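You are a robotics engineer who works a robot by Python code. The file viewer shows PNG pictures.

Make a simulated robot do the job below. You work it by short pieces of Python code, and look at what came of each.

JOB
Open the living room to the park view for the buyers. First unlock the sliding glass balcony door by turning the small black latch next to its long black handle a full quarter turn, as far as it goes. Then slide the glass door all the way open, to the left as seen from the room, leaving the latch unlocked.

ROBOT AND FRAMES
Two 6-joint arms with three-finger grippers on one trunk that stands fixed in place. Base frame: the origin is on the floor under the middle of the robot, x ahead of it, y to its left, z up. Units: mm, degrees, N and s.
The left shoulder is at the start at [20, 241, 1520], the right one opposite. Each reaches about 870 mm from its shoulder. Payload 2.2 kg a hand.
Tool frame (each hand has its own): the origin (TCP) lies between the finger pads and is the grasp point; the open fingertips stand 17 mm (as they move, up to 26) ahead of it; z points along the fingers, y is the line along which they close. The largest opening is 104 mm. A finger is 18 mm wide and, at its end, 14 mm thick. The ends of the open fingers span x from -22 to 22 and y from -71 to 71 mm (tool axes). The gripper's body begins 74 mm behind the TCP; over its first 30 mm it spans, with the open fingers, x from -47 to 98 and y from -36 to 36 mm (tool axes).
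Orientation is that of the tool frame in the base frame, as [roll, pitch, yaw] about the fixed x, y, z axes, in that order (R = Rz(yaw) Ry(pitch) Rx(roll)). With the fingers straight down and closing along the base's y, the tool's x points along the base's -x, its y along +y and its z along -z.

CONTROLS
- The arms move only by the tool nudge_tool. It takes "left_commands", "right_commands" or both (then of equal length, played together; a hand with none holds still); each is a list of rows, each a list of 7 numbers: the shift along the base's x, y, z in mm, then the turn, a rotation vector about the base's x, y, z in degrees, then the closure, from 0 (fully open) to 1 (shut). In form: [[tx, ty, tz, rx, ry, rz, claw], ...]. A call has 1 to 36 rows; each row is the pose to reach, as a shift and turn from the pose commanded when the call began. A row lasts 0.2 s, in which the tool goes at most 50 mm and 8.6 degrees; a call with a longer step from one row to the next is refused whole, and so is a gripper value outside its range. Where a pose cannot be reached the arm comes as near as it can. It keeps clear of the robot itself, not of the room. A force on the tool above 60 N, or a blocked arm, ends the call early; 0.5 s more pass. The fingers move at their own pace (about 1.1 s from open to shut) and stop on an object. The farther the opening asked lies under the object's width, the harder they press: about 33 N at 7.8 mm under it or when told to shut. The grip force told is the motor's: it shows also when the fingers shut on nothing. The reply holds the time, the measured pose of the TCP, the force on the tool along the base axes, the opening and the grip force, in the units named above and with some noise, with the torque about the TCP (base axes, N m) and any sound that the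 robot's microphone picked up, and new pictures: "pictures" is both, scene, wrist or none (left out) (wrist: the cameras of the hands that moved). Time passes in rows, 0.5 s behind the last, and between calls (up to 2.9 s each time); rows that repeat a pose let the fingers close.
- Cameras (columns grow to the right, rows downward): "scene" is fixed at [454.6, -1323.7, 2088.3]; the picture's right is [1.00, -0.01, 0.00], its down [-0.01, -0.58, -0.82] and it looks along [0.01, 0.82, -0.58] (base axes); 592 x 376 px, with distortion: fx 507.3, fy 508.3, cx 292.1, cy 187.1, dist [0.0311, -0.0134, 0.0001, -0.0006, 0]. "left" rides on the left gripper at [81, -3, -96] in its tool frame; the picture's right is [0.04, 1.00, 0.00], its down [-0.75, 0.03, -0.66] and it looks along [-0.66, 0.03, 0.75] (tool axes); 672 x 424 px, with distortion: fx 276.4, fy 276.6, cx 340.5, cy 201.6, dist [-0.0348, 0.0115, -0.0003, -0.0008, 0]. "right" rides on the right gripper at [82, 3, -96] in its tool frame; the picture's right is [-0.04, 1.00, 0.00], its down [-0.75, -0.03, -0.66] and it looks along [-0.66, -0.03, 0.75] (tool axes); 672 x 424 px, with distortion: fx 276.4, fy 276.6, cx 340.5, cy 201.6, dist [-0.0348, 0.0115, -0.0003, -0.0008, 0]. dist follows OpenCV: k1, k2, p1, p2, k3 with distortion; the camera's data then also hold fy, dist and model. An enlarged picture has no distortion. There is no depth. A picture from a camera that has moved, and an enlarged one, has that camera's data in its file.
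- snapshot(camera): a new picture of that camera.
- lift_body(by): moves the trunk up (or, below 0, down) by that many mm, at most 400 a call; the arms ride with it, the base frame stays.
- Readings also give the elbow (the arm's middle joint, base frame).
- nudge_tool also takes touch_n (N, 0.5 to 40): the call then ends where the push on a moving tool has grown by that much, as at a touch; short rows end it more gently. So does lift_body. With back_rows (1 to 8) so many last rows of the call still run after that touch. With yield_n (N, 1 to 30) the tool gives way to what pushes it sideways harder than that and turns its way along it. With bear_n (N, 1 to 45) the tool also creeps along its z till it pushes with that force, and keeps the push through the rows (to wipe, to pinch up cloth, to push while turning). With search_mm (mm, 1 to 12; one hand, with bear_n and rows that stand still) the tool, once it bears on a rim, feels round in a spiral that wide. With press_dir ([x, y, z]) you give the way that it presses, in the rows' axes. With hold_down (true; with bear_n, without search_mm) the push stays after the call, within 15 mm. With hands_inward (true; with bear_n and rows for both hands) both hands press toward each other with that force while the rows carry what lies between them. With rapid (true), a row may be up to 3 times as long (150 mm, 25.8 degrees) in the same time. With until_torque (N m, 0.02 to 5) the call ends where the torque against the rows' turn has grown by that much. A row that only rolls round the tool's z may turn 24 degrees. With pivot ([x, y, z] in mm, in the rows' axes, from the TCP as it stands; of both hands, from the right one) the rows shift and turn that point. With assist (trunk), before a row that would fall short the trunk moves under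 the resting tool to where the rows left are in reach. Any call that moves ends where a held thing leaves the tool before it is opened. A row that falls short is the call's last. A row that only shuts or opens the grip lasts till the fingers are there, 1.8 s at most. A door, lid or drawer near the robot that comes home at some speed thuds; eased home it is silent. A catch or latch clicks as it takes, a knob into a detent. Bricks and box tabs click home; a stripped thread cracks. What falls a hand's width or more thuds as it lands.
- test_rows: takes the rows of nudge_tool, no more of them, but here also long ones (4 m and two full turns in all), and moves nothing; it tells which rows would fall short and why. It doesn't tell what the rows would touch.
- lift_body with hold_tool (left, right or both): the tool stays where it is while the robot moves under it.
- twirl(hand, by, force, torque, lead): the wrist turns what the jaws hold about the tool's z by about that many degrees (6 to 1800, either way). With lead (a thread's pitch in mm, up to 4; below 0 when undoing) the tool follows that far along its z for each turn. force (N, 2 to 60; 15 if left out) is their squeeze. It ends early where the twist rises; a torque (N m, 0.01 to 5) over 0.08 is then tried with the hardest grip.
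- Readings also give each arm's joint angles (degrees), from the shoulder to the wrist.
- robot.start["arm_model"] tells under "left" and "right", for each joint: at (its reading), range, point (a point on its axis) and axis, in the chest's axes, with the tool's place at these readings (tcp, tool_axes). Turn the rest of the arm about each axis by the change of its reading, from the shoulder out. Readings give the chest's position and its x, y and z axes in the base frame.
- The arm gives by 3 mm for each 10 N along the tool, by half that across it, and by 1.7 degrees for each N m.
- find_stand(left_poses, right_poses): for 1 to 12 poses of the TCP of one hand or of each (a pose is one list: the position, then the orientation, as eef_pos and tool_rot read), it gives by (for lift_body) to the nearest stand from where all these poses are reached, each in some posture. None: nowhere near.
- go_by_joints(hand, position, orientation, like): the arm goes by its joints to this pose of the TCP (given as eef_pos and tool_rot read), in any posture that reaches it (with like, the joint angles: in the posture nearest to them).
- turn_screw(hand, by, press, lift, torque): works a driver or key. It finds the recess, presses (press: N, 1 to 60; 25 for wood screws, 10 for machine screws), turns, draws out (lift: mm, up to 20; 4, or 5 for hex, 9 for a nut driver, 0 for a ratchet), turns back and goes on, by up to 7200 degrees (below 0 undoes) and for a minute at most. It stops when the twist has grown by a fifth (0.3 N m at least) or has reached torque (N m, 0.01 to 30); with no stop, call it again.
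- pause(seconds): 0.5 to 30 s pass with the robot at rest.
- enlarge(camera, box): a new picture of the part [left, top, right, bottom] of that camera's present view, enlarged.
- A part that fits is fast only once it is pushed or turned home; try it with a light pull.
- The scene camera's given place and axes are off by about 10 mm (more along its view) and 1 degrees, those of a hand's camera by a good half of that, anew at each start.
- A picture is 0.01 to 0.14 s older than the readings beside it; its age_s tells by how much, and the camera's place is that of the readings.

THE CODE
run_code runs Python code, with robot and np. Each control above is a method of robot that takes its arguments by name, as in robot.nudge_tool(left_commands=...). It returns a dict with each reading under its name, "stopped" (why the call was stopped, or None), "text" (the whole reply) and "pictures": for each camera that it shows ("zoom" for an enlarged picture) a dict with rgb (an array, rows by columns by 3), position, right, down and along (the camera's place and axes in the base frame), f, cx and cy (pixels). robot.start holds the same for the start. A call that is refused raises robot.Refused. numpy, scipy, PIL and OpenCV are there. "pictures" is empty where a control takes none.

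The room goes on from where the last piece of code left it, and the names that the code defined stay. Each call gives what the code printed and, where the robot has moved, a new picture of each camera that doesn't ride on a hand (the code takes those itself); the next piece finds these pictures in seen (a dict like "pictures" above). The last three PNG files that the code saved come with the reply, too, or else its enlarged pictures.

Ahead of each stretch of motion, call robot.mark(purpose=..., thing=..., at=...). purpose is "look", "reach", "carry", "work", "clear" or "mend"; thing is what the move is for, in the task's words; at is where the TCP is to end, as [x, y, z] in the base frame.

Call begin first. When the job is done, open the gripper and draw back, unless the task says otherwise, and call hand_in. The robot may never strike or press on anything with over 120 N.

Request:
begin()

```text
The code runs in /workdir/runs/start0.
time: 0.0
left_eef_pos: [500.1, 240.9, 1116.1]
left_tool_rot: [180.0, 0.0, -180.0]
left_wrist_force: [0.1, 0.5, -0.3]
left_torque: [0.0, -0.02, -0.01]
left_grip_width: 103.8
left_grasp_force: 0.0
left_joint angles: [26.2, 0.0, 0.0, 88.2, 0.0, -114.4, 0.0]
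left_elbow: [199.7, 238.8, 1226.1]
right_eef_pos: [332.9, -767.1, 1216.2]
right_tool_rot: [180.0, 0.0, -179.9]
right_wrist_force: [0.5, -0.9, -0.5]
right_torque: [0.01, 0.0, -0.02]
right_grip_width: 104.0
right_grasp_force: 0.0
right_joint angles: [18.8, 70.4, 0.0, 53.0, 63.4, -93.8, -34.6]
right_elbow: [86.4, -564.4, 1418.4]
trunk travel left (down, up): [-712.0, 30.0]
chest position: [0.9, 0.4, 1519.8]
chest axes: [[1.0, 0.0, -0.0005], [0.0, 1.0, 0.0002], [0.0005, -0.0002, 1.0]]
at 0 s; pictures: scene
```

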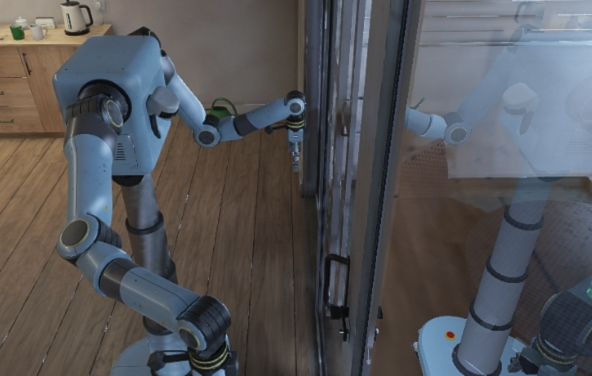

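```python
from PIL import Image
import json
print(robot.start.keys())
print(robot.start['arm_model'])
def save(p,name,scale=1):
    im=Image.fromarray(np.asarray(p['rgb']).astype(np.uint8))
    if scale!=1: im=im.resize((int(im.width*scale),int(im.height*scale)),Image.LANCZOS)
    im.save(name)
def info(p):
    return {k:(np.round(v,4).tolist() if isinstance(v,(list,np.ndarray,float)) else v) for k,v in p.items() if k!='rgb'}
z=robot.enlarge(camera='scene',box=[290,230,410,376])['pictures']['zoom']
print(info(z)); save(z,'z.png')
L=robot.snapshot(camera='left')['pictures']['left']; save(L,'l.png',1.5); print(info(L))
R=robot.snapshot(camera='right')['pictures']['right']; save(R,'r.png',1.5); print(info(R))
print(info(robot.start['pictures']['scene']))
```

```text
dict_keys(['stopped', 'text', 'time', 'left_eef_pos', 'left_tool_rot', 'left_wrist_force', 'left_torque', 'left_grip_width', 'left_grasp_force', 'left_joint angles', 'left_elbow', 'right_eef_pos', 'right_tool_rot', 'right_wrist_force', 'right_torque', 'right_grip_width', 'right_grasp_force', 'right_joint angles', 'right_elbow', 'trunk travel left (down, up)', 'chest position', 'chest axes', 'pictures', 'arm_model'])
{'left': {'at': [26.2, 0.0, 0.0, 88.18, 0.0, -114.37, 0.0], 'range': [[-66.0, 170.0], [-23.0, 147.0], [0.0, 0.0], [2.0, 144.0], [-164.0, 164.0], [-115.0, 115.0], [-172.0, 172.0]], 'point': [[19.5, 170.5, 0.2], [19.5, 241.5, 0.2], [65.0, 241.5, -92.2], [198.4, 241.5, -294.2], [303.3, 241.5, -280.1], [499.5, 241.5, -191.1], [499.5, 241.5, -246.1]], 'axis': [[0.0, -1.0, 0.0002], [0.8971, 0.0001, 0.4418], [0.0, 0.0, 0.0], [0.0, -1.0, 0.0002], [-0.9107, -0.0001, -0.4131], [0.0, -1.0, 0.0002], [-0.0006, 0.0002, 1.0]], 'slides': [False, False, False, False, False, False, False], 'tcp': [499.6, 241.4, -403.2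], 'tool_axes': [[-1.0, 0.0, -0.0006], [0.0, 1.0, -0.0002], [0.0006, -0.0002, -1.0]]}, 'right': {'at': [18.79, 70.44, 0.0, 53.04, 63.38, -93.81, -34.59], 'range': [[-66.0, 170.0], [-23.0, 147.0], [0.0, 0.0], [2.0, 144.0], [-164.0, 164.0], [-115.0, 115.0], [-172.0, 172.0]], 'point': [[19.5, -169.9, 0.3], [19.5, -240.9, 0.3], [30.6, -337.9, -32.3], [85.4, -564.3, -98.6], [153.9, -644.6, -105.4], [330.9, -766.6, -90.9], [330.9, -766.7, -145.9]], 'axis': [[0.0, -1.0, 0.0002], [-0.9466, -0.0001, -0.3224], [0.0, 0.0, 0.0], [-0.3038, -0.3347, 0.892], [0.8213, -0.5665, 0.0672], [-0.5678, -0.8232, 0.0001], [0.0005, -0.0005, -1.0]], 'slides': [False, False, False, False, False, False, False], 'tcp': [331.0, -766.7, -303.1], 'tool_axes': [[-1.0, 0.0001, -0.0005], [0.0001, 1.0, -0.0005], [0.0005, -0.0005, -1.0]]}}
{'position': [454.6, -1323.7, 2088.3], 'right': [1.0, -0.0089, 0.0], 'down': [-0.0051, -0.5756, -0.8177], 'along': [0.0073, 0.8177, -0.5756], 'f': 1327.6, 'cx': 144.6, 'cy': -111.9, 'age_s': 0.064}
{'position': [417.9, 236.5, 1213.4], 'right': [-0.0411, 0.9992, 0.0008], 'down': [0.7537, 0.0305, 0.6565], 'along': [0.656, 0.0276, -0.7543], 'f': 276.4, 'cx': 340.5, 'cy': 201.6, 'fy': 276.6, 'dist': [-0.0348, 0.0115, -0.0003, -0.0008, 0.0], 'model': 'radial', 'age_s': 0.019}
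{'position': [249.4, -763.8, 1311.9], 'right': [0.0388, 0.9993, 0.0003], 'down': [0.7542, -0.0295, 0.656], 'along': [0.6555, -0.0252, -0.7548], 'f': 276.4, 'cx': 340.5, 'cy': 201.6, 'fy': 276.6, 'dist': [-0.0348, 0.0115, -0.0003, -0.0008, 0.0], 'model': 'radial', 'age_s': 0.03}
{'position': [454.6, -1323.7, 2088.3], 'right': [1.0, -0.0089, 0.0], 'down': [-0.0051, -0.5756, -0.8177], 'along': [0.0073, 0.8177, -0.5756], 'f': 507.3, 'cx': 292.1, 'cy': 187.1, 'fy': 508.3, 'dist': [0.0311, -0.0134, 0.0001, -0.0006, 0.0], 'model': 'radial', 'age_s': 0.064}
at 0 s; pictures: z.png, l.png, r.png
```

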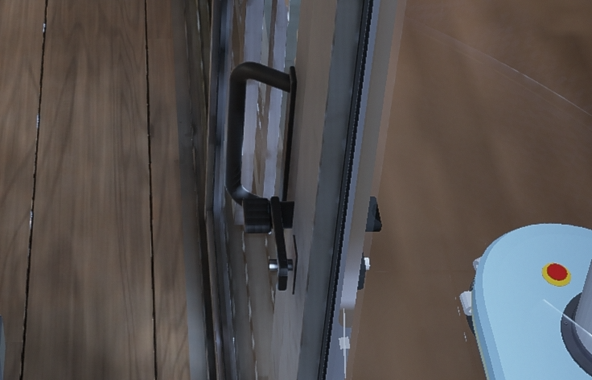

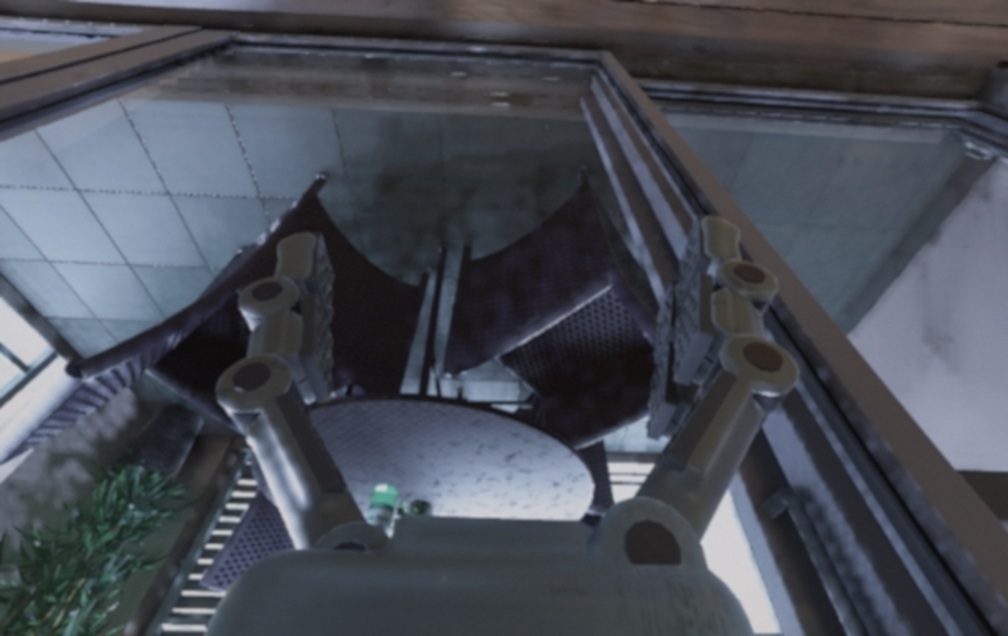

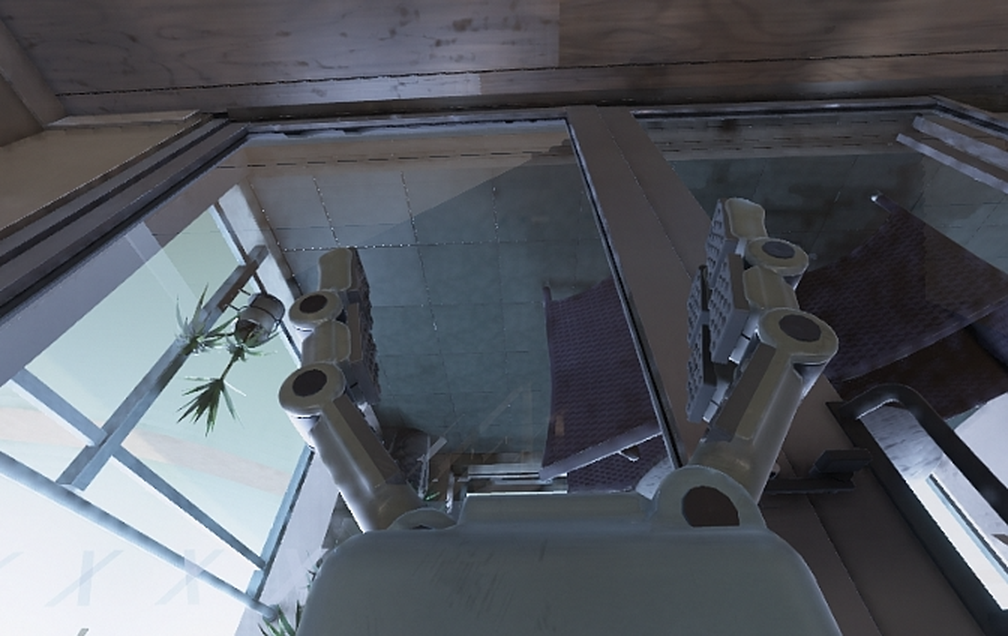

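```python
z1=robot.enlarge(camera='scene',box=[315,290,375,350])['pictures']['zoom']
print(info(z1), z1['rgb'].shape); save(z1,'z1.png',2)
z2=robot.enlarge(camera='right',box=[490,240,672,424])['pictures']['zoom']
print(info(z2), z2['rgb'].shape); save(z2,'z2.png',2)
z3=robot.enlarge(camera='scene',box=[240,0,480,376])['pictures']['zoom']
print(info(z3), z3['rgb'].shape); save(z3,'z3.png',2)
```

```text
{'position': [454.6, -1323.7, 2088.3], 'right': [1.0, -0.0089, 0.0], 'down': [-0.0051, -0.5756, -0.8177], 'along': [0.0073, 0.8177, -0.5756], 'f': 3233.6, 'cx': -40.7, 'cy': -653.6, 'age_s': 0.064} (380, 592, 3)
{'position': [249.4, -763.8, 1311.9], 'right': [0.0388, 0.9993, 0.0003], 'down': [0.7542, -0.0295, 0.656], 'along': [0.6555, -0.0252, -0.7548], 'f': 614.5, 'cx': -146.4, 'cy': -86.4, 'age_s': 0.03} (422, 672, 3)
{'position': [454.6, -1323.7, 2088.3], 'right': [1.0, -0.0089, 0.0], 'down': [-0.0051, -0.5756, -0.8177], 'along': [0.0073, 0.8177, -0.5756], 'f': 515.3, 'cx': 287.7, 'cy': 188.8, 'age_s': 0.064} (380, 592, 3)
at 0 s; pictures: z1.png, z2.png, z3.png
```

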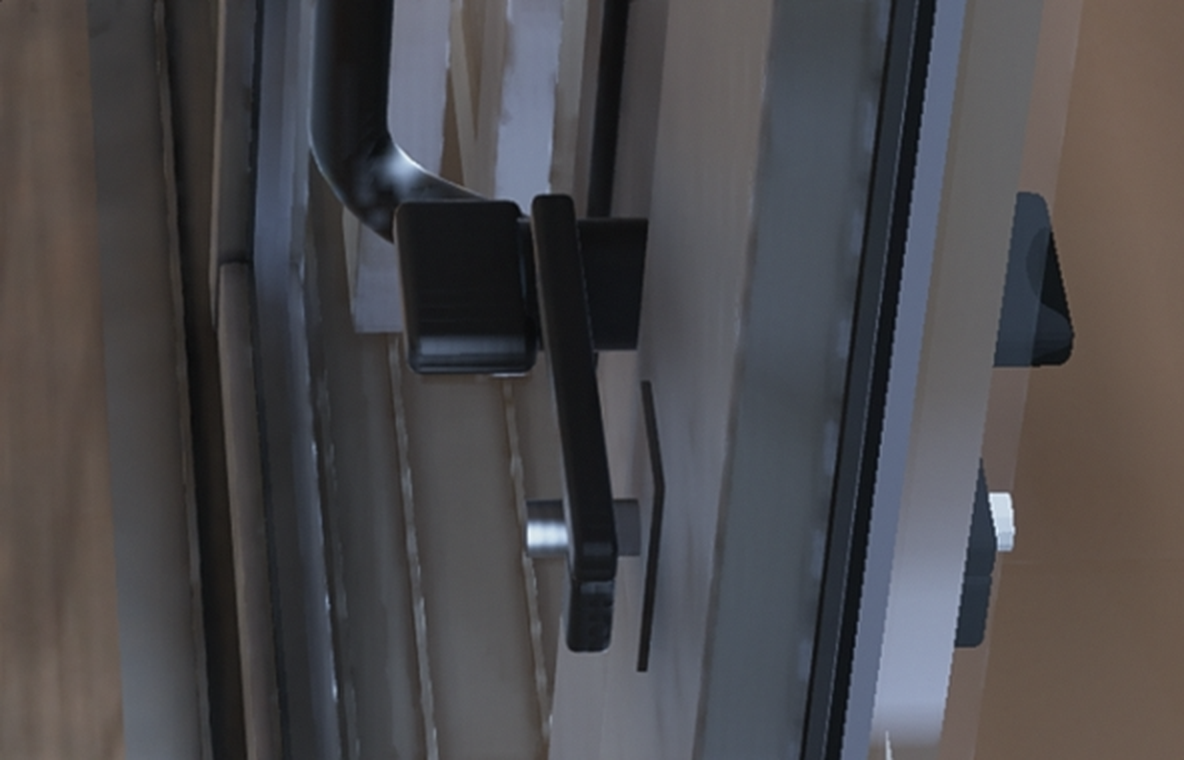

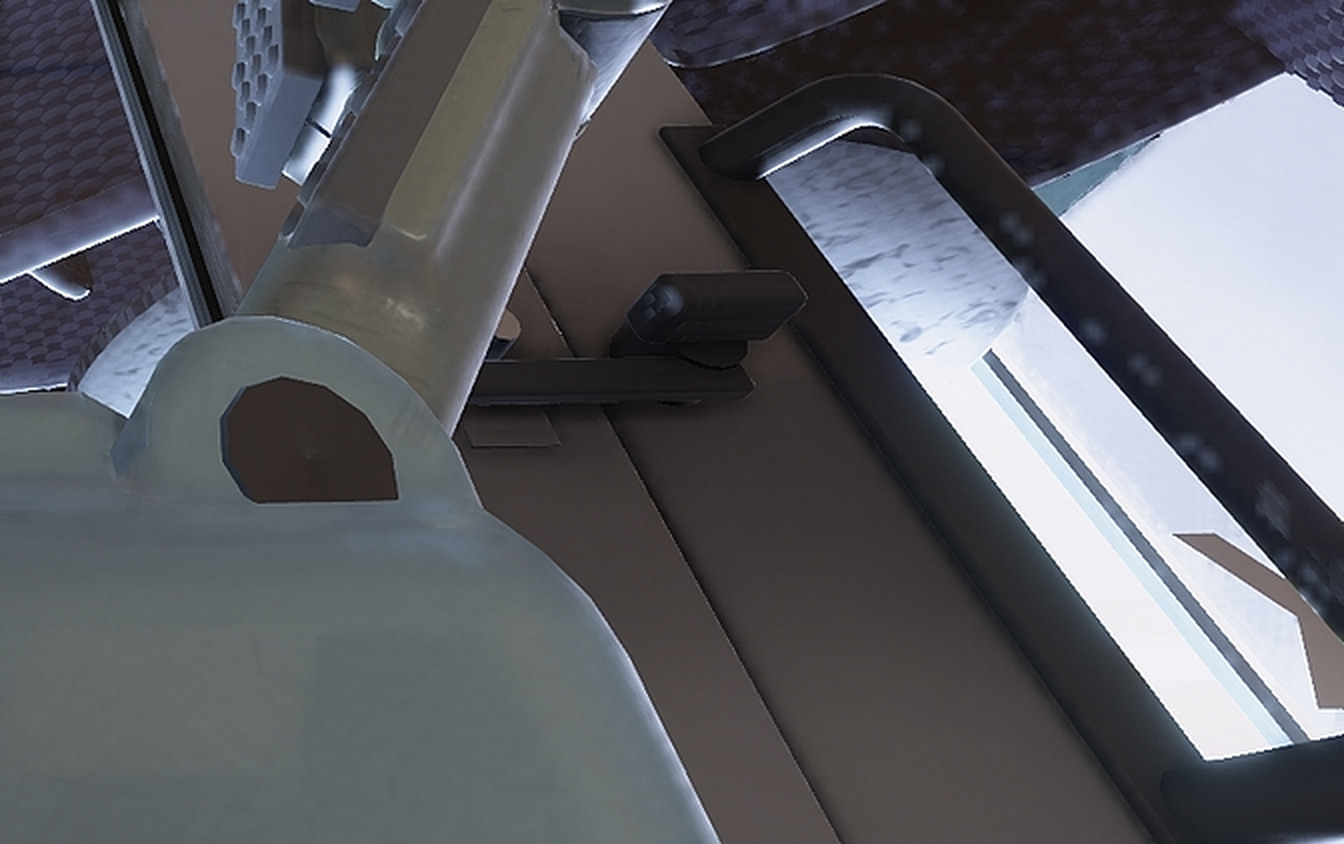

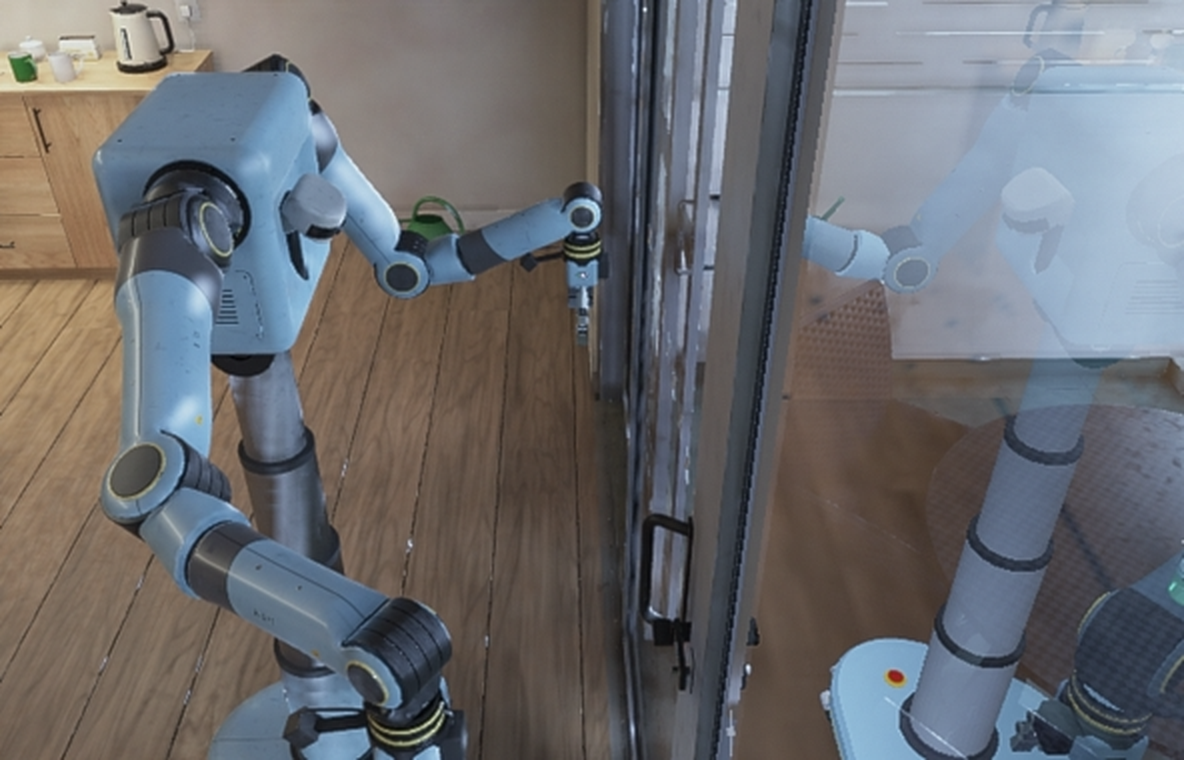

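```python
import cv2
from scipy.spatial.transform import Rotation as Rot
def axes(p): return np.array([p['right'],p['down'],p['along']],float).T
def ray(p,u,v):
    K=np.array([[p['f'],0,p['cx']],[0,p.get('fy',p['f']),p['cy']],[0,0,1]],float)
    d=np.array(p.get('dist',[0]*5),float)
    n=cv2.undistortPoints(np.array([[[u,v]]],float),K,d)[0,0]
    r=axes(p)@np.array([n[0],n[1],1]); return np.array(p['position'],float), r/np.linalg.norm(r)
def proj(p,X):
    X=np.atleast_2d(np.array(X,float))
    c=(X-np.array(p['position']))@axes(p)
    K=np.array([[p['f'],0,p['cx']],[0,p.get('fy',p['f']),p['cy']],[0,0,1]],float)
    d=np.array(p.get('dist',[0]*5),float)
    uv,_=cv2.projectPoints(c.reshape(-1,1,3),np.zeros(3),np.zeros(3),K,d)
    return uv.reshape(-1,2)
def tri(*obs):
    A=np.zeros((3,3));b=np.zeros(3);rs=[]
    for p,u,v in obs:
        o,r=ray(p,u,v);M=np.eye(3)-np.outer(r,r);A+=M;b+=M@o;rs.append((o,M))
    X=np.linalg.solve(A,b)
    return np.round(X,1),[round(float(np.linalg.norm(M@(X-o))),1) for o,M in rs]
def onplane(p,u,v,ax,val):
    o,r=ray(p,u,v);return np.round(o+r*(val-o[ax])/r[ax],1)
print('pin end',tri((z1,527/2,528/2),(z2,508/2,327/2)))
print('knob near-end front top',tri((z1,410/2,345/2),(z2,680/2,300/2)))
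print('knob far-end front top',tri((z1,400/2,205/2),(z2,803/2,297/2)))
print('plate top far',tri((z1,645/2,382/2),(z2,560/2,445/2)))
print('plate top near',tri((z1,657/2,485/2),(z2,472/2,446/2)))
print('hook top far end',tri((z1,535/2,197/2),(z2,755/2,385/2)))
print('handle top foot',tri((z,290,82),(z2,1175/2,800/2)))
print('handle bottom bend',tri((z,236,192),(z2,890/2,105/2)))
# floor line
for uv in [(230,113),(570,106),(930,96)]:
    print(onplane(R,uv[0]/1.5,uv[1]/1.5,2,0))
for uv in [(235,32),(610,52),(640,80),(980,100)]:
    print(onplane(L,uv[0]/1.5,uv[1]/1.5,2,0))
```

```text
pin end (array([ 570.2, -565.3, 1152.8]), [1.1, 1.1])
knob near-end front top (array([ 552.1, -529.1, 1156.6]), [0.8, 0.8])
knob far-end front top (array([ 553. , -496.8, 1156.4]), [1.9, 1.9])
plate top far (array([ 591.5, -553. , 1175.1]), [0.3, 0.3])
plate top near (array([ 591.3, -575.8, 1175.1]), [0.2, 0.2])
hook top far end (array([ 576.9, -504.1, 1167.4]), [1.3, 1.3])
handle top foot (array([ 596.5, -450.9, 1252.4]), [6.5, 6.5])
handle bottom bend (array([ 552.1, -436.8, 1099.7]), [1.0, 1.0])
[  594.4 -1629.8     0. ]
[ 619.6 -600.4    0. ]
[623.1 476.1   0. ]
[ 603.8 -446.3    0. ]
[612.5 500.8   0. ]
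[673.8 593.6   0. ]
[ 676.  1555.7    0. ]
at 0 s; pictures: none, as the robot has not moved
```

```python
def rect(p,xv,y0,y1,z0,z1_,s=4,grid=20,gamma=0.6):
    ys=np.arange(y0,y1,-1/s); zs=np.arange(z1_,z0,-1/s)
    Y,Z=np.meshgrid(ys,zs); X=np.stack([np.full(Y.size,xv),Y.ravel(),Z.ravel()],1)
    uv=proj(p,X).astype(np.float32)
    im=cv2.remap(np.asarray(p['rgb']).astype(np.uint8),uv[:,0].reshape(Y.shape),uv[:,1].reshape(Y.shape),cv2.INTER_CUBIC)
    im=(255*(im/255.)**gamma).astype(np.uint8).copy()
    if grid:
        ov=im.copy()
        for y in range(int(np.floor(y0/grid)*grid),int(y1),-grid):
            c=int((y0-y)*s); cv2.line(ov,(c,0),(c,im.shape[0]),(0,255,0),1); cv2.putText(im,str(y),(c+2,12),0,0.4,(255,255,0),1); cv2.putText(ov,str(y),(c+2,12),0,0.4,(255,255,0),1)
        for zz in range(int(np.floor(z1_/grid)*grid),int(z0),-grid):
            r=int((z1_-zz)*s); cv2.line(ov,(0,r),(im.shape[1],r),(0,255,0),1); cv2.putText(im,str(zz),(2,r-2),0,0.4,(255,255,0),1); cv2.putText(ov,str(zz),(2,r-2),0,0.4,(255,255,0),1)
        im=cv2.addWeighted(im,0.75,ov,0.25,0)
    return im
z4=robot.enlarge(camera='right',box=[500,285,612,355])['pictures']['zoom']
def saveg(p,name,scale=2,g=0.6):
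    im=(255*(np.asarray(p['rgb'])/255.)**g).astype(np.uint8)
    Image.fromarray(im).resize((int(im.shape[1]*scale),int(im.shape[0]*scale)),Image.LANCZOS).save(name)
Image.fromarray(rect(R,595,-300,-700,1000,1330,s=2.5)).save('a.png')
saveg(z4,'b.png'); saveg(z1,'c.png')
print(info(z4))
```

```text
{'position': [249.4, -763.8, 1311.9], 'right': [0.0388, 0.9993, 0.0003], 'down': [0.7542, -0.0295, 0.656], 'along': [0.6555, -0.0252, -0.7548], 'f': 1577.0, 'cx': -923.6, 'cy': -480.4, 'age_s': 0.03}
at 0 s; pictures: a.png, b.png, c.png
```

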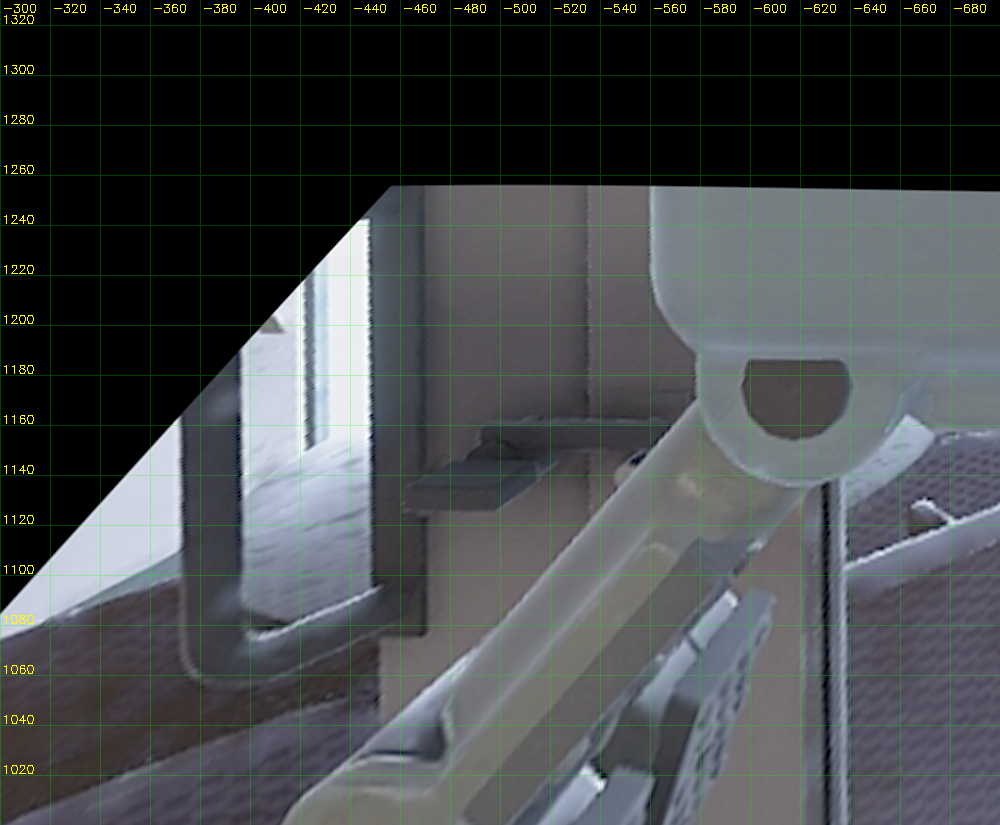

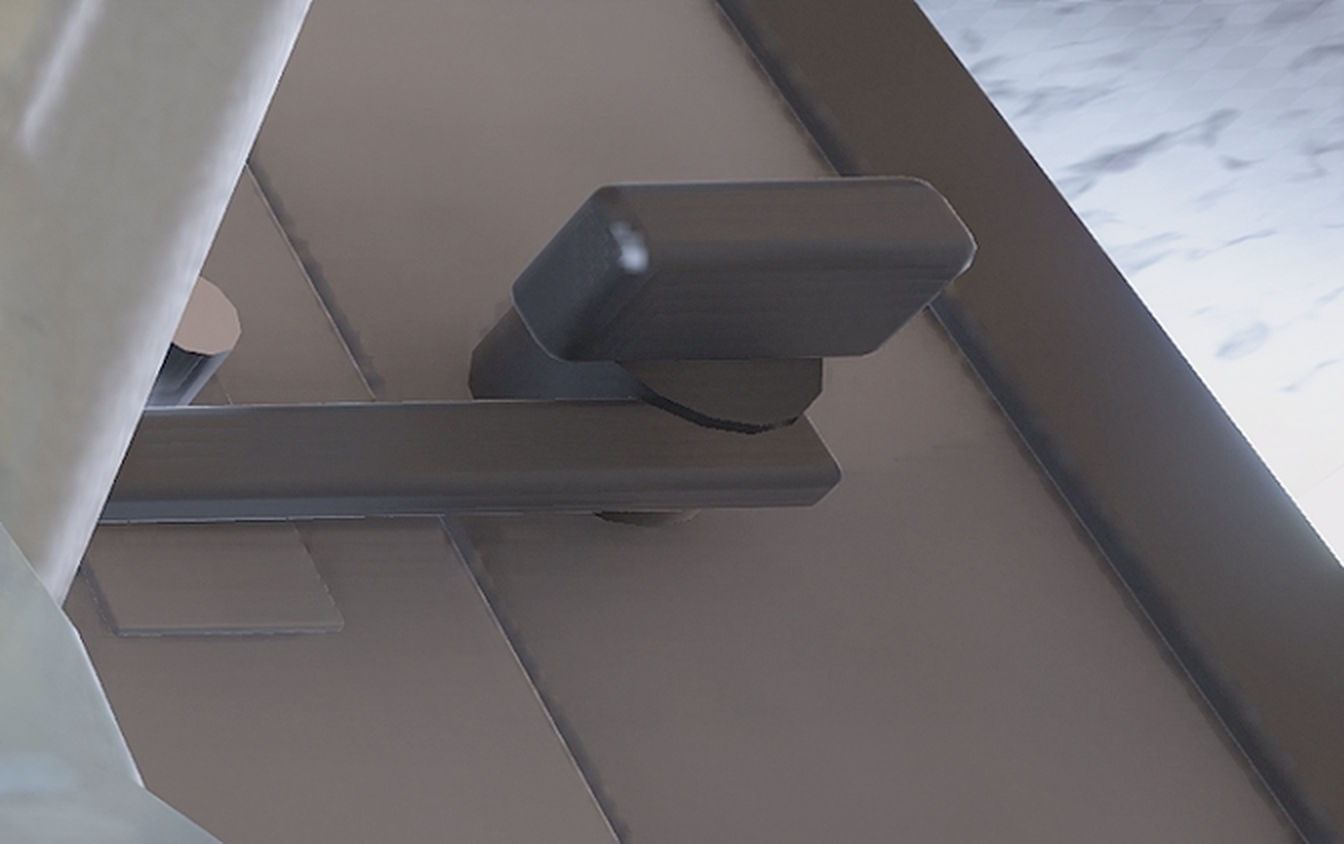

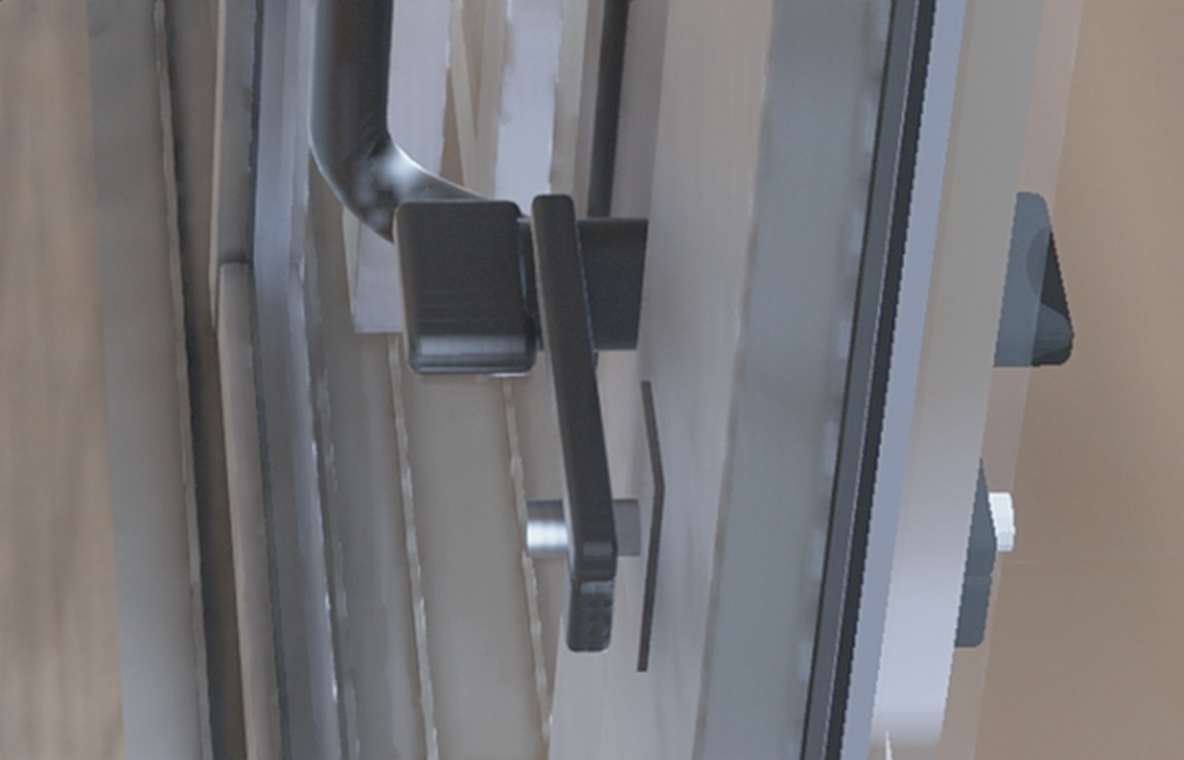

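```python
from scipy.optimize import least_squares
AM=robot.start['arm_model']; CH=np.array(robot.start['chest position'])
def fk(hand,q,ch=None):
    ch=CH if ch is None else ch
    m=AM[hand]; Rm=np.eye(3); t=np.zeros(3); pts=[]
    for i in range(7):
        a=np.array(m['axis'][i]); p=np.array(m['point'][i])
        pts.append(Rm@p+t+ch)
        if np.linalg.norm(a)<0.5: continue
        Ri=Rot.from_rotvec(a/np.linalg.norm(a)*np.radians(q[i]-m['at'][i])).as_matrix()
        t=t+Rm@(p-Ri@p); Rm=Rm@Ri
    return Rm@np.array(m['tcp'])+t+ch, Rm@np.array(m['tool_axes']).T, np.array(pts)
def ik(hand,P,Rt,q0,ch=None):
    idx=[0,1,3,4,5,6]; rg=np.array(AM[hand]['range'])[idx]
    def f(x):
        q=np.zeros(7);q[idx]=x;p,r,_=fk(hand,q,ch)
        return np.r_[p-P,200*Rot.from_matrix(r@Rt.T).as_rotvec()]
    x0=np.clip(np.array(q0,float)[idx],rg[:,0]+.01,rg[:,1]-.01)
    s=least_squares(f,x0,bounds=(rg[:,0],rg[:,1])); q=np.zeros(7);q[idx]=s.x
    return q,np.linalg.norm(s.fun)
def allik(hand,P,Rt,ch=None):
    out=[];rng=np.random.default_rng(0);rg=np.array(AM[hand]['range'])
    for k in range(14):
        q,e=ik(hand,np.array(P,float),Rt,rng.uniform(rg[:,0],rg[:,1]),ch)
        if e<1 and not any(np.abs(q-o).max()<2 for o in out): out.append(q)
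    return [np.round(o).tolist() for o in out]
def frame(zv,xv):
    zv=np.array(zv,float);zv/=np.linalg.norm(zv);xv=np.array(xv,float);xv-=zv*(xv@zv);xv/=np.linalg.norm(xv)
    return np.array([xv,np.cross(zv,xv),zv]).T
for nm,xv in [('cam right',[0,-1,0]),('cam up',[0,0,1]),('cam left',[0,1,0]),('cam down',[0,0,-1])]:
    for P in ([460,-513,1153],[548,-513,1153]):
        print(nm,P,allik('right',P,frame([1,0,0],xv)))
for y,yaw in [(-455,0),(-300,10),(-150,20),(0,30),(50,40)]:
    zv=[np.cos(np.radians(yaw)),np.sin(np.radians(yaw)),0]
    print(y,yaw,'up',allik('right',[540,y,1200],frame(zv,[0,0,1])),'down',allik('right',[540,y,1200],frame(zv,[0,0,-1])))
for y,yaw in [(0,-30),(150,-20),(300,-10),(450,0),(600,0)]:
    zv=[np.cos(np.radians(yaw)),np.sin(np.radians(yaw)),0]
    print('L',y,yaw,'up',allik('left',[540,y,1180],frame(zv,[0,0,1])),'down',allik('left',[540,y,1180],frame(zv,[0,0,-1])))
# handle bar: vertical planes from both cameras
def hline(p,u,v):
    o,r=ray(p,u,v);return o[:2],r[:2]/np.linalg.norm(r[:2])
def cross2(a,b):
    s=np.linalg.solve(np.array([a[1],-b[1]]).T,b[0]-a[0]);return a[0]+s[0]*a[1]
print('bar',cross2(hline(z1,353/2,60/2),hline(z2,1150/2,365/2)))
```

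```text
cam right [460, -513, 1153] [[-22.0, 47.0, 0.0, 90.0, -134.0, -22.0, 90.0], [-22.0, 47.0, 0.0, 90.0, 46.0, 22.0, -90.0]]
cam right [548, -513, 1153] [[-3.0, 38.0, 0.0, 77.0, 6.0, 15.0, -58.0]]
cam up [460, -513, 1153] [[-22.0, 47.0, 0.0, 90.0, -134.0, -22.0, 0.0]]
cam up [548, -513, 1153] [[-3.0, 38.0, 0.0, 77.0, 6.0, 15.0, -148.0]]
cam left [460, -513, 1153] [[-22.0, 47.0, 0.0, 90.0, 46.0, 22.0, 90.0], [-22.0, 47.0, 0.0, 90.0, -134.0, -22.0, -90.0]]
cam left [548, -513, 1153] [[-3.0, 38.0, 0.0, 77.0, 6.0, 15.0, 122.0]]
cam down [460, -513, 1153] [[-22.0, 47.0, 0.0, 90.0, 46.0, 22.0, 0.0]]
cam down [548, -513, 1153] [[-3.0, 38.0, 0.0, 77.0, 6.0, 15.0, 32.0]]
-455 0 up [[-8.0, 38.0, 0.0, 95.0, 71.0, 5.0, 147.0], [-8.0, 38.0, 0.0, 95.0, -109.0, -5.0, -33.0]] down [[-8.0, 38.0, 0.0, 95.0, -110.0, -5.0, 147.0], [-8.0, 38.0, 0.0, 95.0, 70.0, 5.0, -33.0]]
-300 10 up [[-7.0, 19.0, 0.0, 104.0, -119.0, 8.0, -42.0]] down [[-7.0, 19.0, 0.0, 104.0, -119.0, 8.0, 138.0], [-7.0, 19.0, 0.0, 104.0, 61.0, -8.0, -42.0]]
-150 20 up [[-5.0, -4.0, 0.0, 104.0, -118.0, 23.0, -64.0]] down [[-5.0, -3.0, 0.0, 104.0, -117.0, 23.0, 116.0], [-5.0, -3.0, 0.0, 104.0, 63.0, -23.0, -64.0]]
0 30 up [] down []
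50 40 up [] down []
L 0 -30 up [[-2.0, -23.0, 0.0, 94.0, -114.0, 31.0, -88.0]] down [[-2.0, -23.0, 0.0, 94.0, -114.0, 31.0, 92.0], [-2.0, -23.0, 0.0, 94.0, 66.0, -31.0, -88.0]]
L 150 -20 up [[-5.0, -4.0, 0.0, 101.0, -109.0, 22.0, -73.0]] down [[-5.0, -4.0, 0.0, 101.0, -109.0, 22.0, 107.0], [-5.0, -4.0, 0.0, 101.0, 71.0, -22.0, -73.0]]
L 300 -10 up [[-7.0, 17.0, 0.0, 100.0, 83.0, -8.0, 115.0], [-7.0, 17.0, 0.0, 100.0, -97.0, 8.0, -65.0]] down [[-7.0, 17.0, 0.0, 100.0, -97.0, 8.0, 115.0], [-7.0, 17.0, 0.0, 100.0, 83.0, -8.0, -65.0]]
L 450 0 up [[-7.0, 35.0, 0.0, 92.0, 45.0, 6.0, 170.0], [-7.0, 35.0, 0.0, 92.0, -135.0, -6.0, -10.0]] down [[-7.0, 35.0, 0.0, 92.0, -135.0, -6.0, 170.0], [-7.0, 35.0, 0.0, 92.0, 45.0, 6.0, -10.0]]
L 600 0 up [[-1.0, 47.0, 0.0, 68.0, 2.0, 23.0, -135.0]] down [[-1.0, 47.0, 0.0, 68.0, 2.0, 23.0, 45.0]]
bar [ 548.42960214 -434.62311902]
at 0 s; pictures: none, as the robot has not moved
```

```python
q0=np.array(robot.start['right_joint angles'])
Rl=frame([1,0,0],[0,1,0]); Ppre=np.array([480,-513,1153.])
q1,e=ik('right',Ppre,Rl,[-22,47,0,90,46,22,90]); print(np.round(q1,1),e)
for s in np.linspace(0,1,11):
    p,r,pts=fk('right',q0+(q1-q0)*s)
    tips=np.array([p+r@np.array([a,b,20]) for a in(-22,22) for b in (-71,71)])
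    print(round(s,1),np.round(p),'max x',round(tips[:,0].max()),'elbow',np.round(pts[3]))
eul=Rot.from_matrix(Rl).as_euler('xyz',degrees=True);print(eul)
def hframe(yaw,pitch):
    y,p=np.radians(yaw),np.radians(pitch)
    return frame([np.cos(y)*np.cos(p),np.sin(y)*np.cos(p),-np.sin(p)],[0,0,-1])
for y,yaw in [(-435,0),(-435,15),(-300,20),(-150,27),(0,35),(20,40)]:
    print(y,yaw,allik('right',[548,y,1200],hframe(yaw,15)))
for y,yaw in [(-20,-40),(0,-35),(150,-25),(300,-20),(450,-15),(600,-10)]:
    print('L',y,yaw,allik('left',[548,y,1180],hframe(yaw,15)))
def pose(P,Rm): return [float(v) for v in P]+Rot.from_matrix(Rm).as_euler('xyz',degrees=True).tolist()
print(robot.find_stand(right_poses=[pose([548,-513,1153],Rl),pose([548,0,1200],hframe(35,15))],left_poses=[pose([548,0,1180],hframe(-35,15)),pose([548,600,1180],hframe(-10,15))])['text'])
```

```text
[-17.3  44.5   0.   87.3  39.1  19.3  95.8] 5.867247523263299e-13
0.0 [ 332. -766. 1216.] max x 354 elbow [  86. -564. 1421.]
0.1 [ 365. -767. 1185.] max x 400 elbow [  84. -558. 1403.]
0.2 [ 396. -762. 1159.] max x 444 elbow [  79. -552. 1385.]
0.3 [ 426. -750. 1138.] max x 484 elbow [  72. -545. 1368.]
0.4 [ 453. -730. 1122.] max x 517 elbow [  64. -538. 1352.]
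0.5 [ 476. -703. 1112.] max x 542 elbow [  53. -530. 1336.]
0.6 [ 492. -670. 1109.] max x 555 elbow [  41. -521. 1321.]
0.7 [ 501. -633. 1111.] max x 557 elbow [  27. -512. 1308.]
0.8 [ 503. -593. 1119.] max x 548 elbow [  12. -502. 1296.]
0.9 [ 496. -553. 1134.] max x 529 elbow [  -5. -492. 1286.]
1.0 [ 480. -513. 1153.] max x 500 elbow [ -23. -481. 1277.]
[90.  0. 90.]
-435 0 [[-5.0, 40.0, 0.0, 103.0, -163.0, 21.0, -157.0], [-5.0, 40.0, 0.0, 103.0, 17.0, -21.0, 23.0]]
-435 15 [[-4.0, 46.0, 0.0, 95.0, -97.0, 18.0, 141.0], [-4.0, 46.0, 0.0, 95.0, 83.0, -18.0, -39.0]]
-300 20 [[-2.0, 27.0, 0.0, 106.0, -127.0, 30.0, 155.0], [-2.0, 27.0, 0.0, 106.0, 53.0, -30.0, -25.0]]
-150 27 [[1.0, 1.0, 0.0, 109.0, 40.0, -43.0, -38.0], [1.0, 1.0, 0.0, 109.0, -140.0, 43.0, 142.0]]
0 35 []
20 40 []
L -20 -40 [[4.0, -23.0, 0.0, 96.0, 37.0, -49.0, -62.0], [4.0, -23.0, 0.0, 96.0, -143.0, 49.0, 118.0]]
L 0 -35 [[2.0, -23.0, 0.0, 99.0, 34.0, -46.0, -58.0], [2.0, -23.0, 0.0, 99.0, -146.0, 46.0, 122.0]]
L 150 -25 [[-0.0, -1.0, 0.0, 106.0, -141.0, 40.0, 140.0], [-0.0, -1.0, 0.0, 106.0, 39.0, -40.0, -40.0]]
L 300 -20 [[-2.0, 25.0, 0.0, 103.0, -124.0, 28.0, 149.0], [-2.0, 25.0, 0.0, 103.0, 56.0, -28.0, -31.0]]
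L 450 -15 [[-4.0, 45.0, 0.0, 91.0, -85.0, 19.0, 128.0], [-4.0, 45.0, 0.0, 91.0, 95.0, -19.0, -52.0]]
L 600 -10 [[3.0, 52.0, 0.0, 67.0, -48.0, 28.0, 95.0], [3.0, 52.0, 0.0, 67.0, 132.0, -28.0, -85.0]]
by: None
at 0 s; pictures: scene
```

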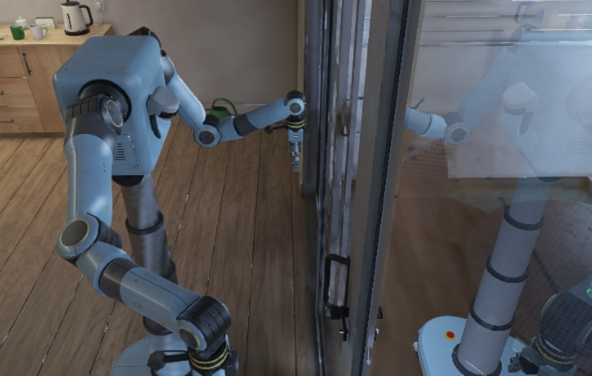

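```python
for pitch in (0,15):
  for yaw in (30,45,60,75):
    row=[]
    for y in (-120,-80,-40,0,40):
        try:
            r=robot.find_stand(right_poses=[pose([548,y,1170],hframe(yaw,pitch))]); row.append((y,r.get('by')))
        except Exception as ex: row.append((y,str(ex)))
    print(pitch,yaw,row)
```

```text
solution.py:74: UserWarning: Gimbal lock detected. Setting third angle to zero since it is not possible to uniquely determine all angles.
0 30 [(-120, 0.0), (-80, 0.0), (-40, None), (0, None), (40, None)]
0 45 [(-120, 0.0), (-80, 0.0), (-40, 0.0), (0, -700.0), (40, None)]
0 60 [(-120, -100.0), (-80, -100.0), (-40, -100.0), (0, 0.0), (40, -600.0)]
0 75 [(-120, -200.0), (-80, -200.0), (-40, -100.0), (0, -100.0), (40, -300.0)]
15 30 [(-120, 0.0), (-80, None), (-40, None), (0, None), (40, None)]
15 45 [(-120, 0.0), (-80, 0.0), (-40, -400.0), (0, -600.0), (40, None)]
15 60 [(-120, 0.0), (-80, 0.0), (-40, 0.0), (0, -400.0), (40, -600.0)]
15 75 [(-120, -100.0), (-80, -100.0), (-40, -100.0), (0, -100.0), (40, -300.0)]
at 0 s; pictures: scene
```

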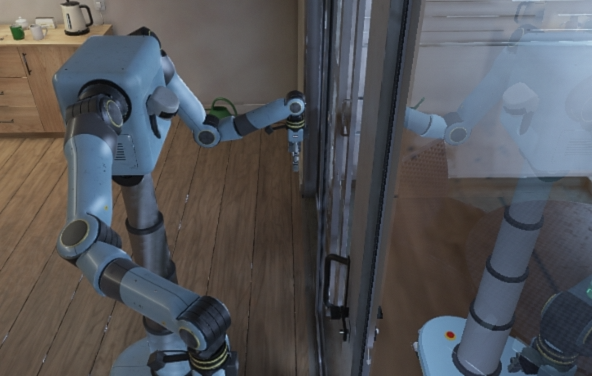

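```python
import warnings,time; warnings.filterwarnings('ignore')
def Rof(r,h): return Rot.from_euler('xyz',r[h+'_tool_rot'],degrees=True).as_matrix()
def row(P0,R0,P,Rm,c): return [float(v) for v in np.r_[np.array(P)-P0,Rot.from_matrix(Rm@R0.T).as_rotvec(degrees=True),c]]
S=robot.start
PR0=np.array(S['right_eef_pos']);RR0=Rof(S,'right');PL0=np.array(S['left_eef_pos']);RL0=Rof(S,'left')
t=time.time()
for zz,pitch,yaw in [(1200,0,45),(1200,0,55),(1130,0,45),(1130,-15,45),(1200,-15,45),(1200,-15,55),(1130,0,60)]:
    rows=[row(PR0,RR0,[548,y,zz],hframe(yaw,pitch),0) for y in [-435,-200,-100]+list(range(-60,50,10))]
    r=robot.test_rows(right_commands=rows)
    print(zz,pitch,yaw,r['text'],'\n')
print(time.time()-t, r.keys())
```

```text
1200 0 45 right hand would fall short: row 1, 7, 8, 9, 10, 11, 12, 13, 14 (row 1: the arm can't take that pose from this posture; short by 315.0 mm and 79.0 degrees; no clear posture reaches the last pose from here; it does with the tool turned by [0.0, 0.0, 30.0] degrees about the base axes; with assist the robot looks for a place from which the rows are in reach) 

1200 0 55 right hand would fall short: row 10, 11, 12, 13, 14 (row 10: the arm would meet the robot's body; short by 9.0 mm and 0.0 degrees; no clear posture reaches the last pose from here; it does with the tool turned by [0.0, 0.0, 30.0] degrees about the base axes; with assist the robot looks for a place from which the rows are in reach) 

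1130 0 45 right hand would fall short: row 8, 9, 10, 11, 12, 13, 14 (row 8: the arm would meet the robot's body; short by 5.0 mm and 0.0 degrees; no clear posture reaches the last pose from here; it does with the tool turned by [0.0, 0.0, 30.0] degrees about the base axes; with assist the robot looks for a place from which the rows are in reach) 

1130 -15 45 right hand would fall short: row 1, 9, 10, 11, 12, 13, 14 (row 1: the arm can't take that pose from this posture; short by 321.0 mm and 89.0 degrees; no clear posture reaches the last pose from here; with assist the robot looks for a place from which the rows are in reach) 

1200 -15 45 right hand would fall short: row 1, 2, 3, 4, 5, 6, 7, 8, 9, 10, 11, 12, 13, 14 (row 1: the arm can't take that pose from this posture; short by 324.0 mm and 92.0 degrees; no clear posture reaches the last pose from here; it does with the tool turned by [-5.0, -6.0, 29.0] degrees about the base axes; with assist the robot looks for a place from which the rows are in reach) 

1200 -15 55 right hand would fall short: row 1, 10, 11, 12, 13, 14 (row 1: the arm can't take that pose from this posture; short by 305.0 mm and 89.0 degrees; no clear posture reaches the last pose from here; it does with the tool turned by [-20.0, 8.0, 21.0] degrees about the base axes; with assist the robot looks for a place from which the rows are in reach) 

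1130 0 60 right hand would fall short: row 1, 12, 13, 14 (row 1: the arm is stretched; short by 31.0 mm and 8.0 degrees; the last pose is in reach with the trunk moved by -700.0 mm; with assist the robot looks for a place from which the rows are in reach) 

3.7852377891540527 dict_keys(['stopped', 'text', 'right hand would fall short', 'pictures'])
at 0 s; pictures: scene
```

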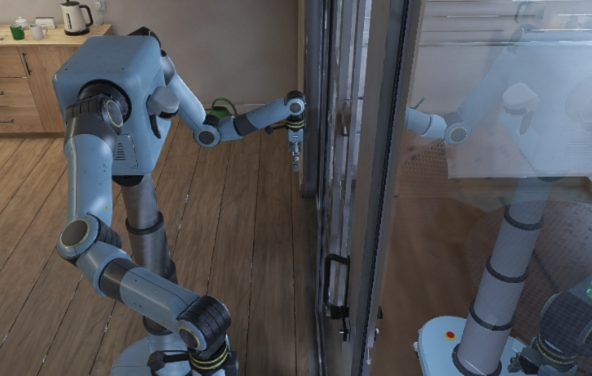

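```python
def ease(n,a=0.25):
    # trapezoid speed profile, n samples in (0,1]
    t=np.linspace(0,1,2001); v=np.minimum(1,np.minimum(t,1-t)/a); s=np.cumsum(v); s/=s[-1]
    return np.interp(np.arange(1,n+1)/n,t,s)
def wristpath(hand,qa,qb,Pf,ss,wf=lambda s:s):
    out=[];q=np.array(qa,float)
    for s in ss:
        q=q.copy(); q[4:]=qa[4:]+(qb[4:]-qa[4:])*wf(s)
        def f(x):
            qq=q.copy();qq[[0,1,3]]=x;return fk(hand,qq)[0]-Pf(s)
        q[[0,1,3]]=least_squares(f,q[[0,1,3]]).x
        p,r,_=fk(hand,q); out.append((p,r,q))
    return out
def steps(rows):
    a=np.vstack([np.zeros(7),np.array(rows)])
    d=np.linalg.norm(np.diff(a[:,:3],axis=0),axis=1)
    r=Rot.from_rotvec(a[:,3:6],degrees=True); an=np.degrees((r[1:]*r[:-1].inv()).magnitude())
    return round(d.max(),1),round(an.max(),1)
CMD={'right':[PR0.copy(),RR0.copy()],'left':[PL0.copy(),RL0.copy()]}
def commit(h,rows):
    r=np.array(rows[-1]); CMD[h]=[CMD[h][0]+r[:3],Rot.from_rotvec(r[3:6],degrees=True).as_matrix()@CMD[h][1]]
Ppre=np.array([490,-513,1153.]); q1,e=ik('right',Ppre,Rl,q1)
ss=ease(21,0.2)
path=wristpath('right',q0,q1,lambda s:PR0+(Ppre-PR0)*s,ss)
rows=[row(PR0,RR0,p,r,0.55*s) for (p,r,q),s in zip(path,ss)]
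print(steps(rows)); tr=robot.test_rows(right_commands=rows); print(tr['text'])
if steps(rows)[1]<8.5 and 'row' not in str(tr['right hand would fall short']).replace('no row',''):
    robot.mark(purpose='reach',thing='small black latch',at=Ppre.tolist())
    r=robot.nudge_tool(right_commands=rows,pictures='wrist'); commit('right',rows); print(r['text'])
    R2=r['pictures']['right']; saveg(R2,'r.png',2,0.75); print(info(R2))
```

```text
(np.float64(21.9), np.float64(11.3))
every row is in reach
at 0 s; pictures: scene
```

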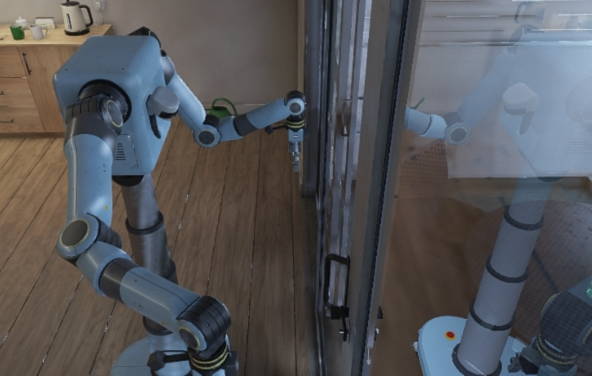

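```python
def retime(path,P0,R0,vmax=40,wmax=7.8,a=0.15,nmin=3):
    # path: list of (p,R,claw) dense; returns rows spaced within the row limits
    Ps=np.array([P0]+[p[0] for p in path]); Rs=Rot.from_matrix(np.array([R0]+[p[1] for p in path]))
    d=np.linalg.norm(np.diff(Ps,axis=0),axis=1)/vmax; w=np.degrees((Rs[1:]*Rs[:-1].inv()).magnitude())/wmax
    c=np.cumsum(np.maximum(np.maximum(d,w),1e-9)); n=max(nmin,int(np.ceil(c[-1]/(1-a))))
    idx=np.clip(np.searchsorted(c,ease(n,a)*c[-1]-1e-9),0,len(path)-1); idx[-1]=len(path)-1
    return [row(P0,R0,*path[i]) for i in idx]
ss=np.linspace(0,1,401)[1:]
path=wristpath('right',q0,q1,lambda s:PR0+(Ppre-PR0)*s,ss)
rows=retime([(p,r,0.55*s) for (p,r,q),s in zip(path,ss)],PR0,RR0)
print(len(rows),steps(rows)); tr=robot.test_rows(right_commands=rows); print(tr['text'])
if steps(rows)[1]<8.55 and 'every row' in tr['text']:
    robot.mark(purpose='reach',thing='small black latch',at=Ppre.tolist())
    r=robot.nudge_tool(right_commands=rows,pictures='wrist'); commit('right',rows); print(r['text'])
    R2=r['pictures']['right']; saveg(R2,'r.png',2,0.75); print(info(R2))
```

```text
23 (np.float64(34.4), np.float64(8.5))
every row is in reach
time: 5.2
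left_eef_pos: [499.8, 240.9, 1116.2]
left_tool_rot: [180.0, 0.0, -180.0]
left_wrist_force: [0.0, 0.5, 0.4]
left_torque: [0.03, 0.0, 0.02]
left_grip_width: 103.8
left_grasp_force: 0.1
left_joint angles: [26.2, 0.0, 0.0, 88.2, 0.0, -114.3, 0.0]
left_elbow: [199.7, 238.8, 1226.1]
right_eef_pos: [489.2, -512.1, 1153.7]
right_tool_rot: [159.8, 28.9, 169.5]
right_wrist_force: [0.2, -0.8, 0.5]
right_torque: [-0.01, 0.01, 0.0]
right_grip_width: 46.8
right_grasp_force: 0.1
right_joint angles: [-60.7, 124.1, 0.0, 86.6, 35.6, 17.6, 97.9]
right_elbow: [202.2, -527.6, 1587.6]
right joints allow a turn about the tool's z of: [70.0, -270.0]
trunk travel left (down, up): [-712.0, 30.0]
chest position: [0.7, 0.3, 1520.3]
chest axes: [[1.0, 0.0, -0.0003], [0.0, 1.0, 0.0002], [0.0003, -0.0002, 1.0]]
{'position': [367.4, -520.6, 1193.5], 'right': [0.0405, 0.9469, 0.3188], 'down': [0.3155, -0.3148, 0.8952], 'along': [0.9481, 0.0643, -0.3116], 'f': 276.4, 'cx': 340.5, 'cy': 201.6, 'fy': 276.6, 'dist': [-0.0348, 0.0115, -0.0003, -0.0008, 0.0], 'model': 'radial', 'age_s': 0.033}
at 5 s; pictures: scene, r.png
```

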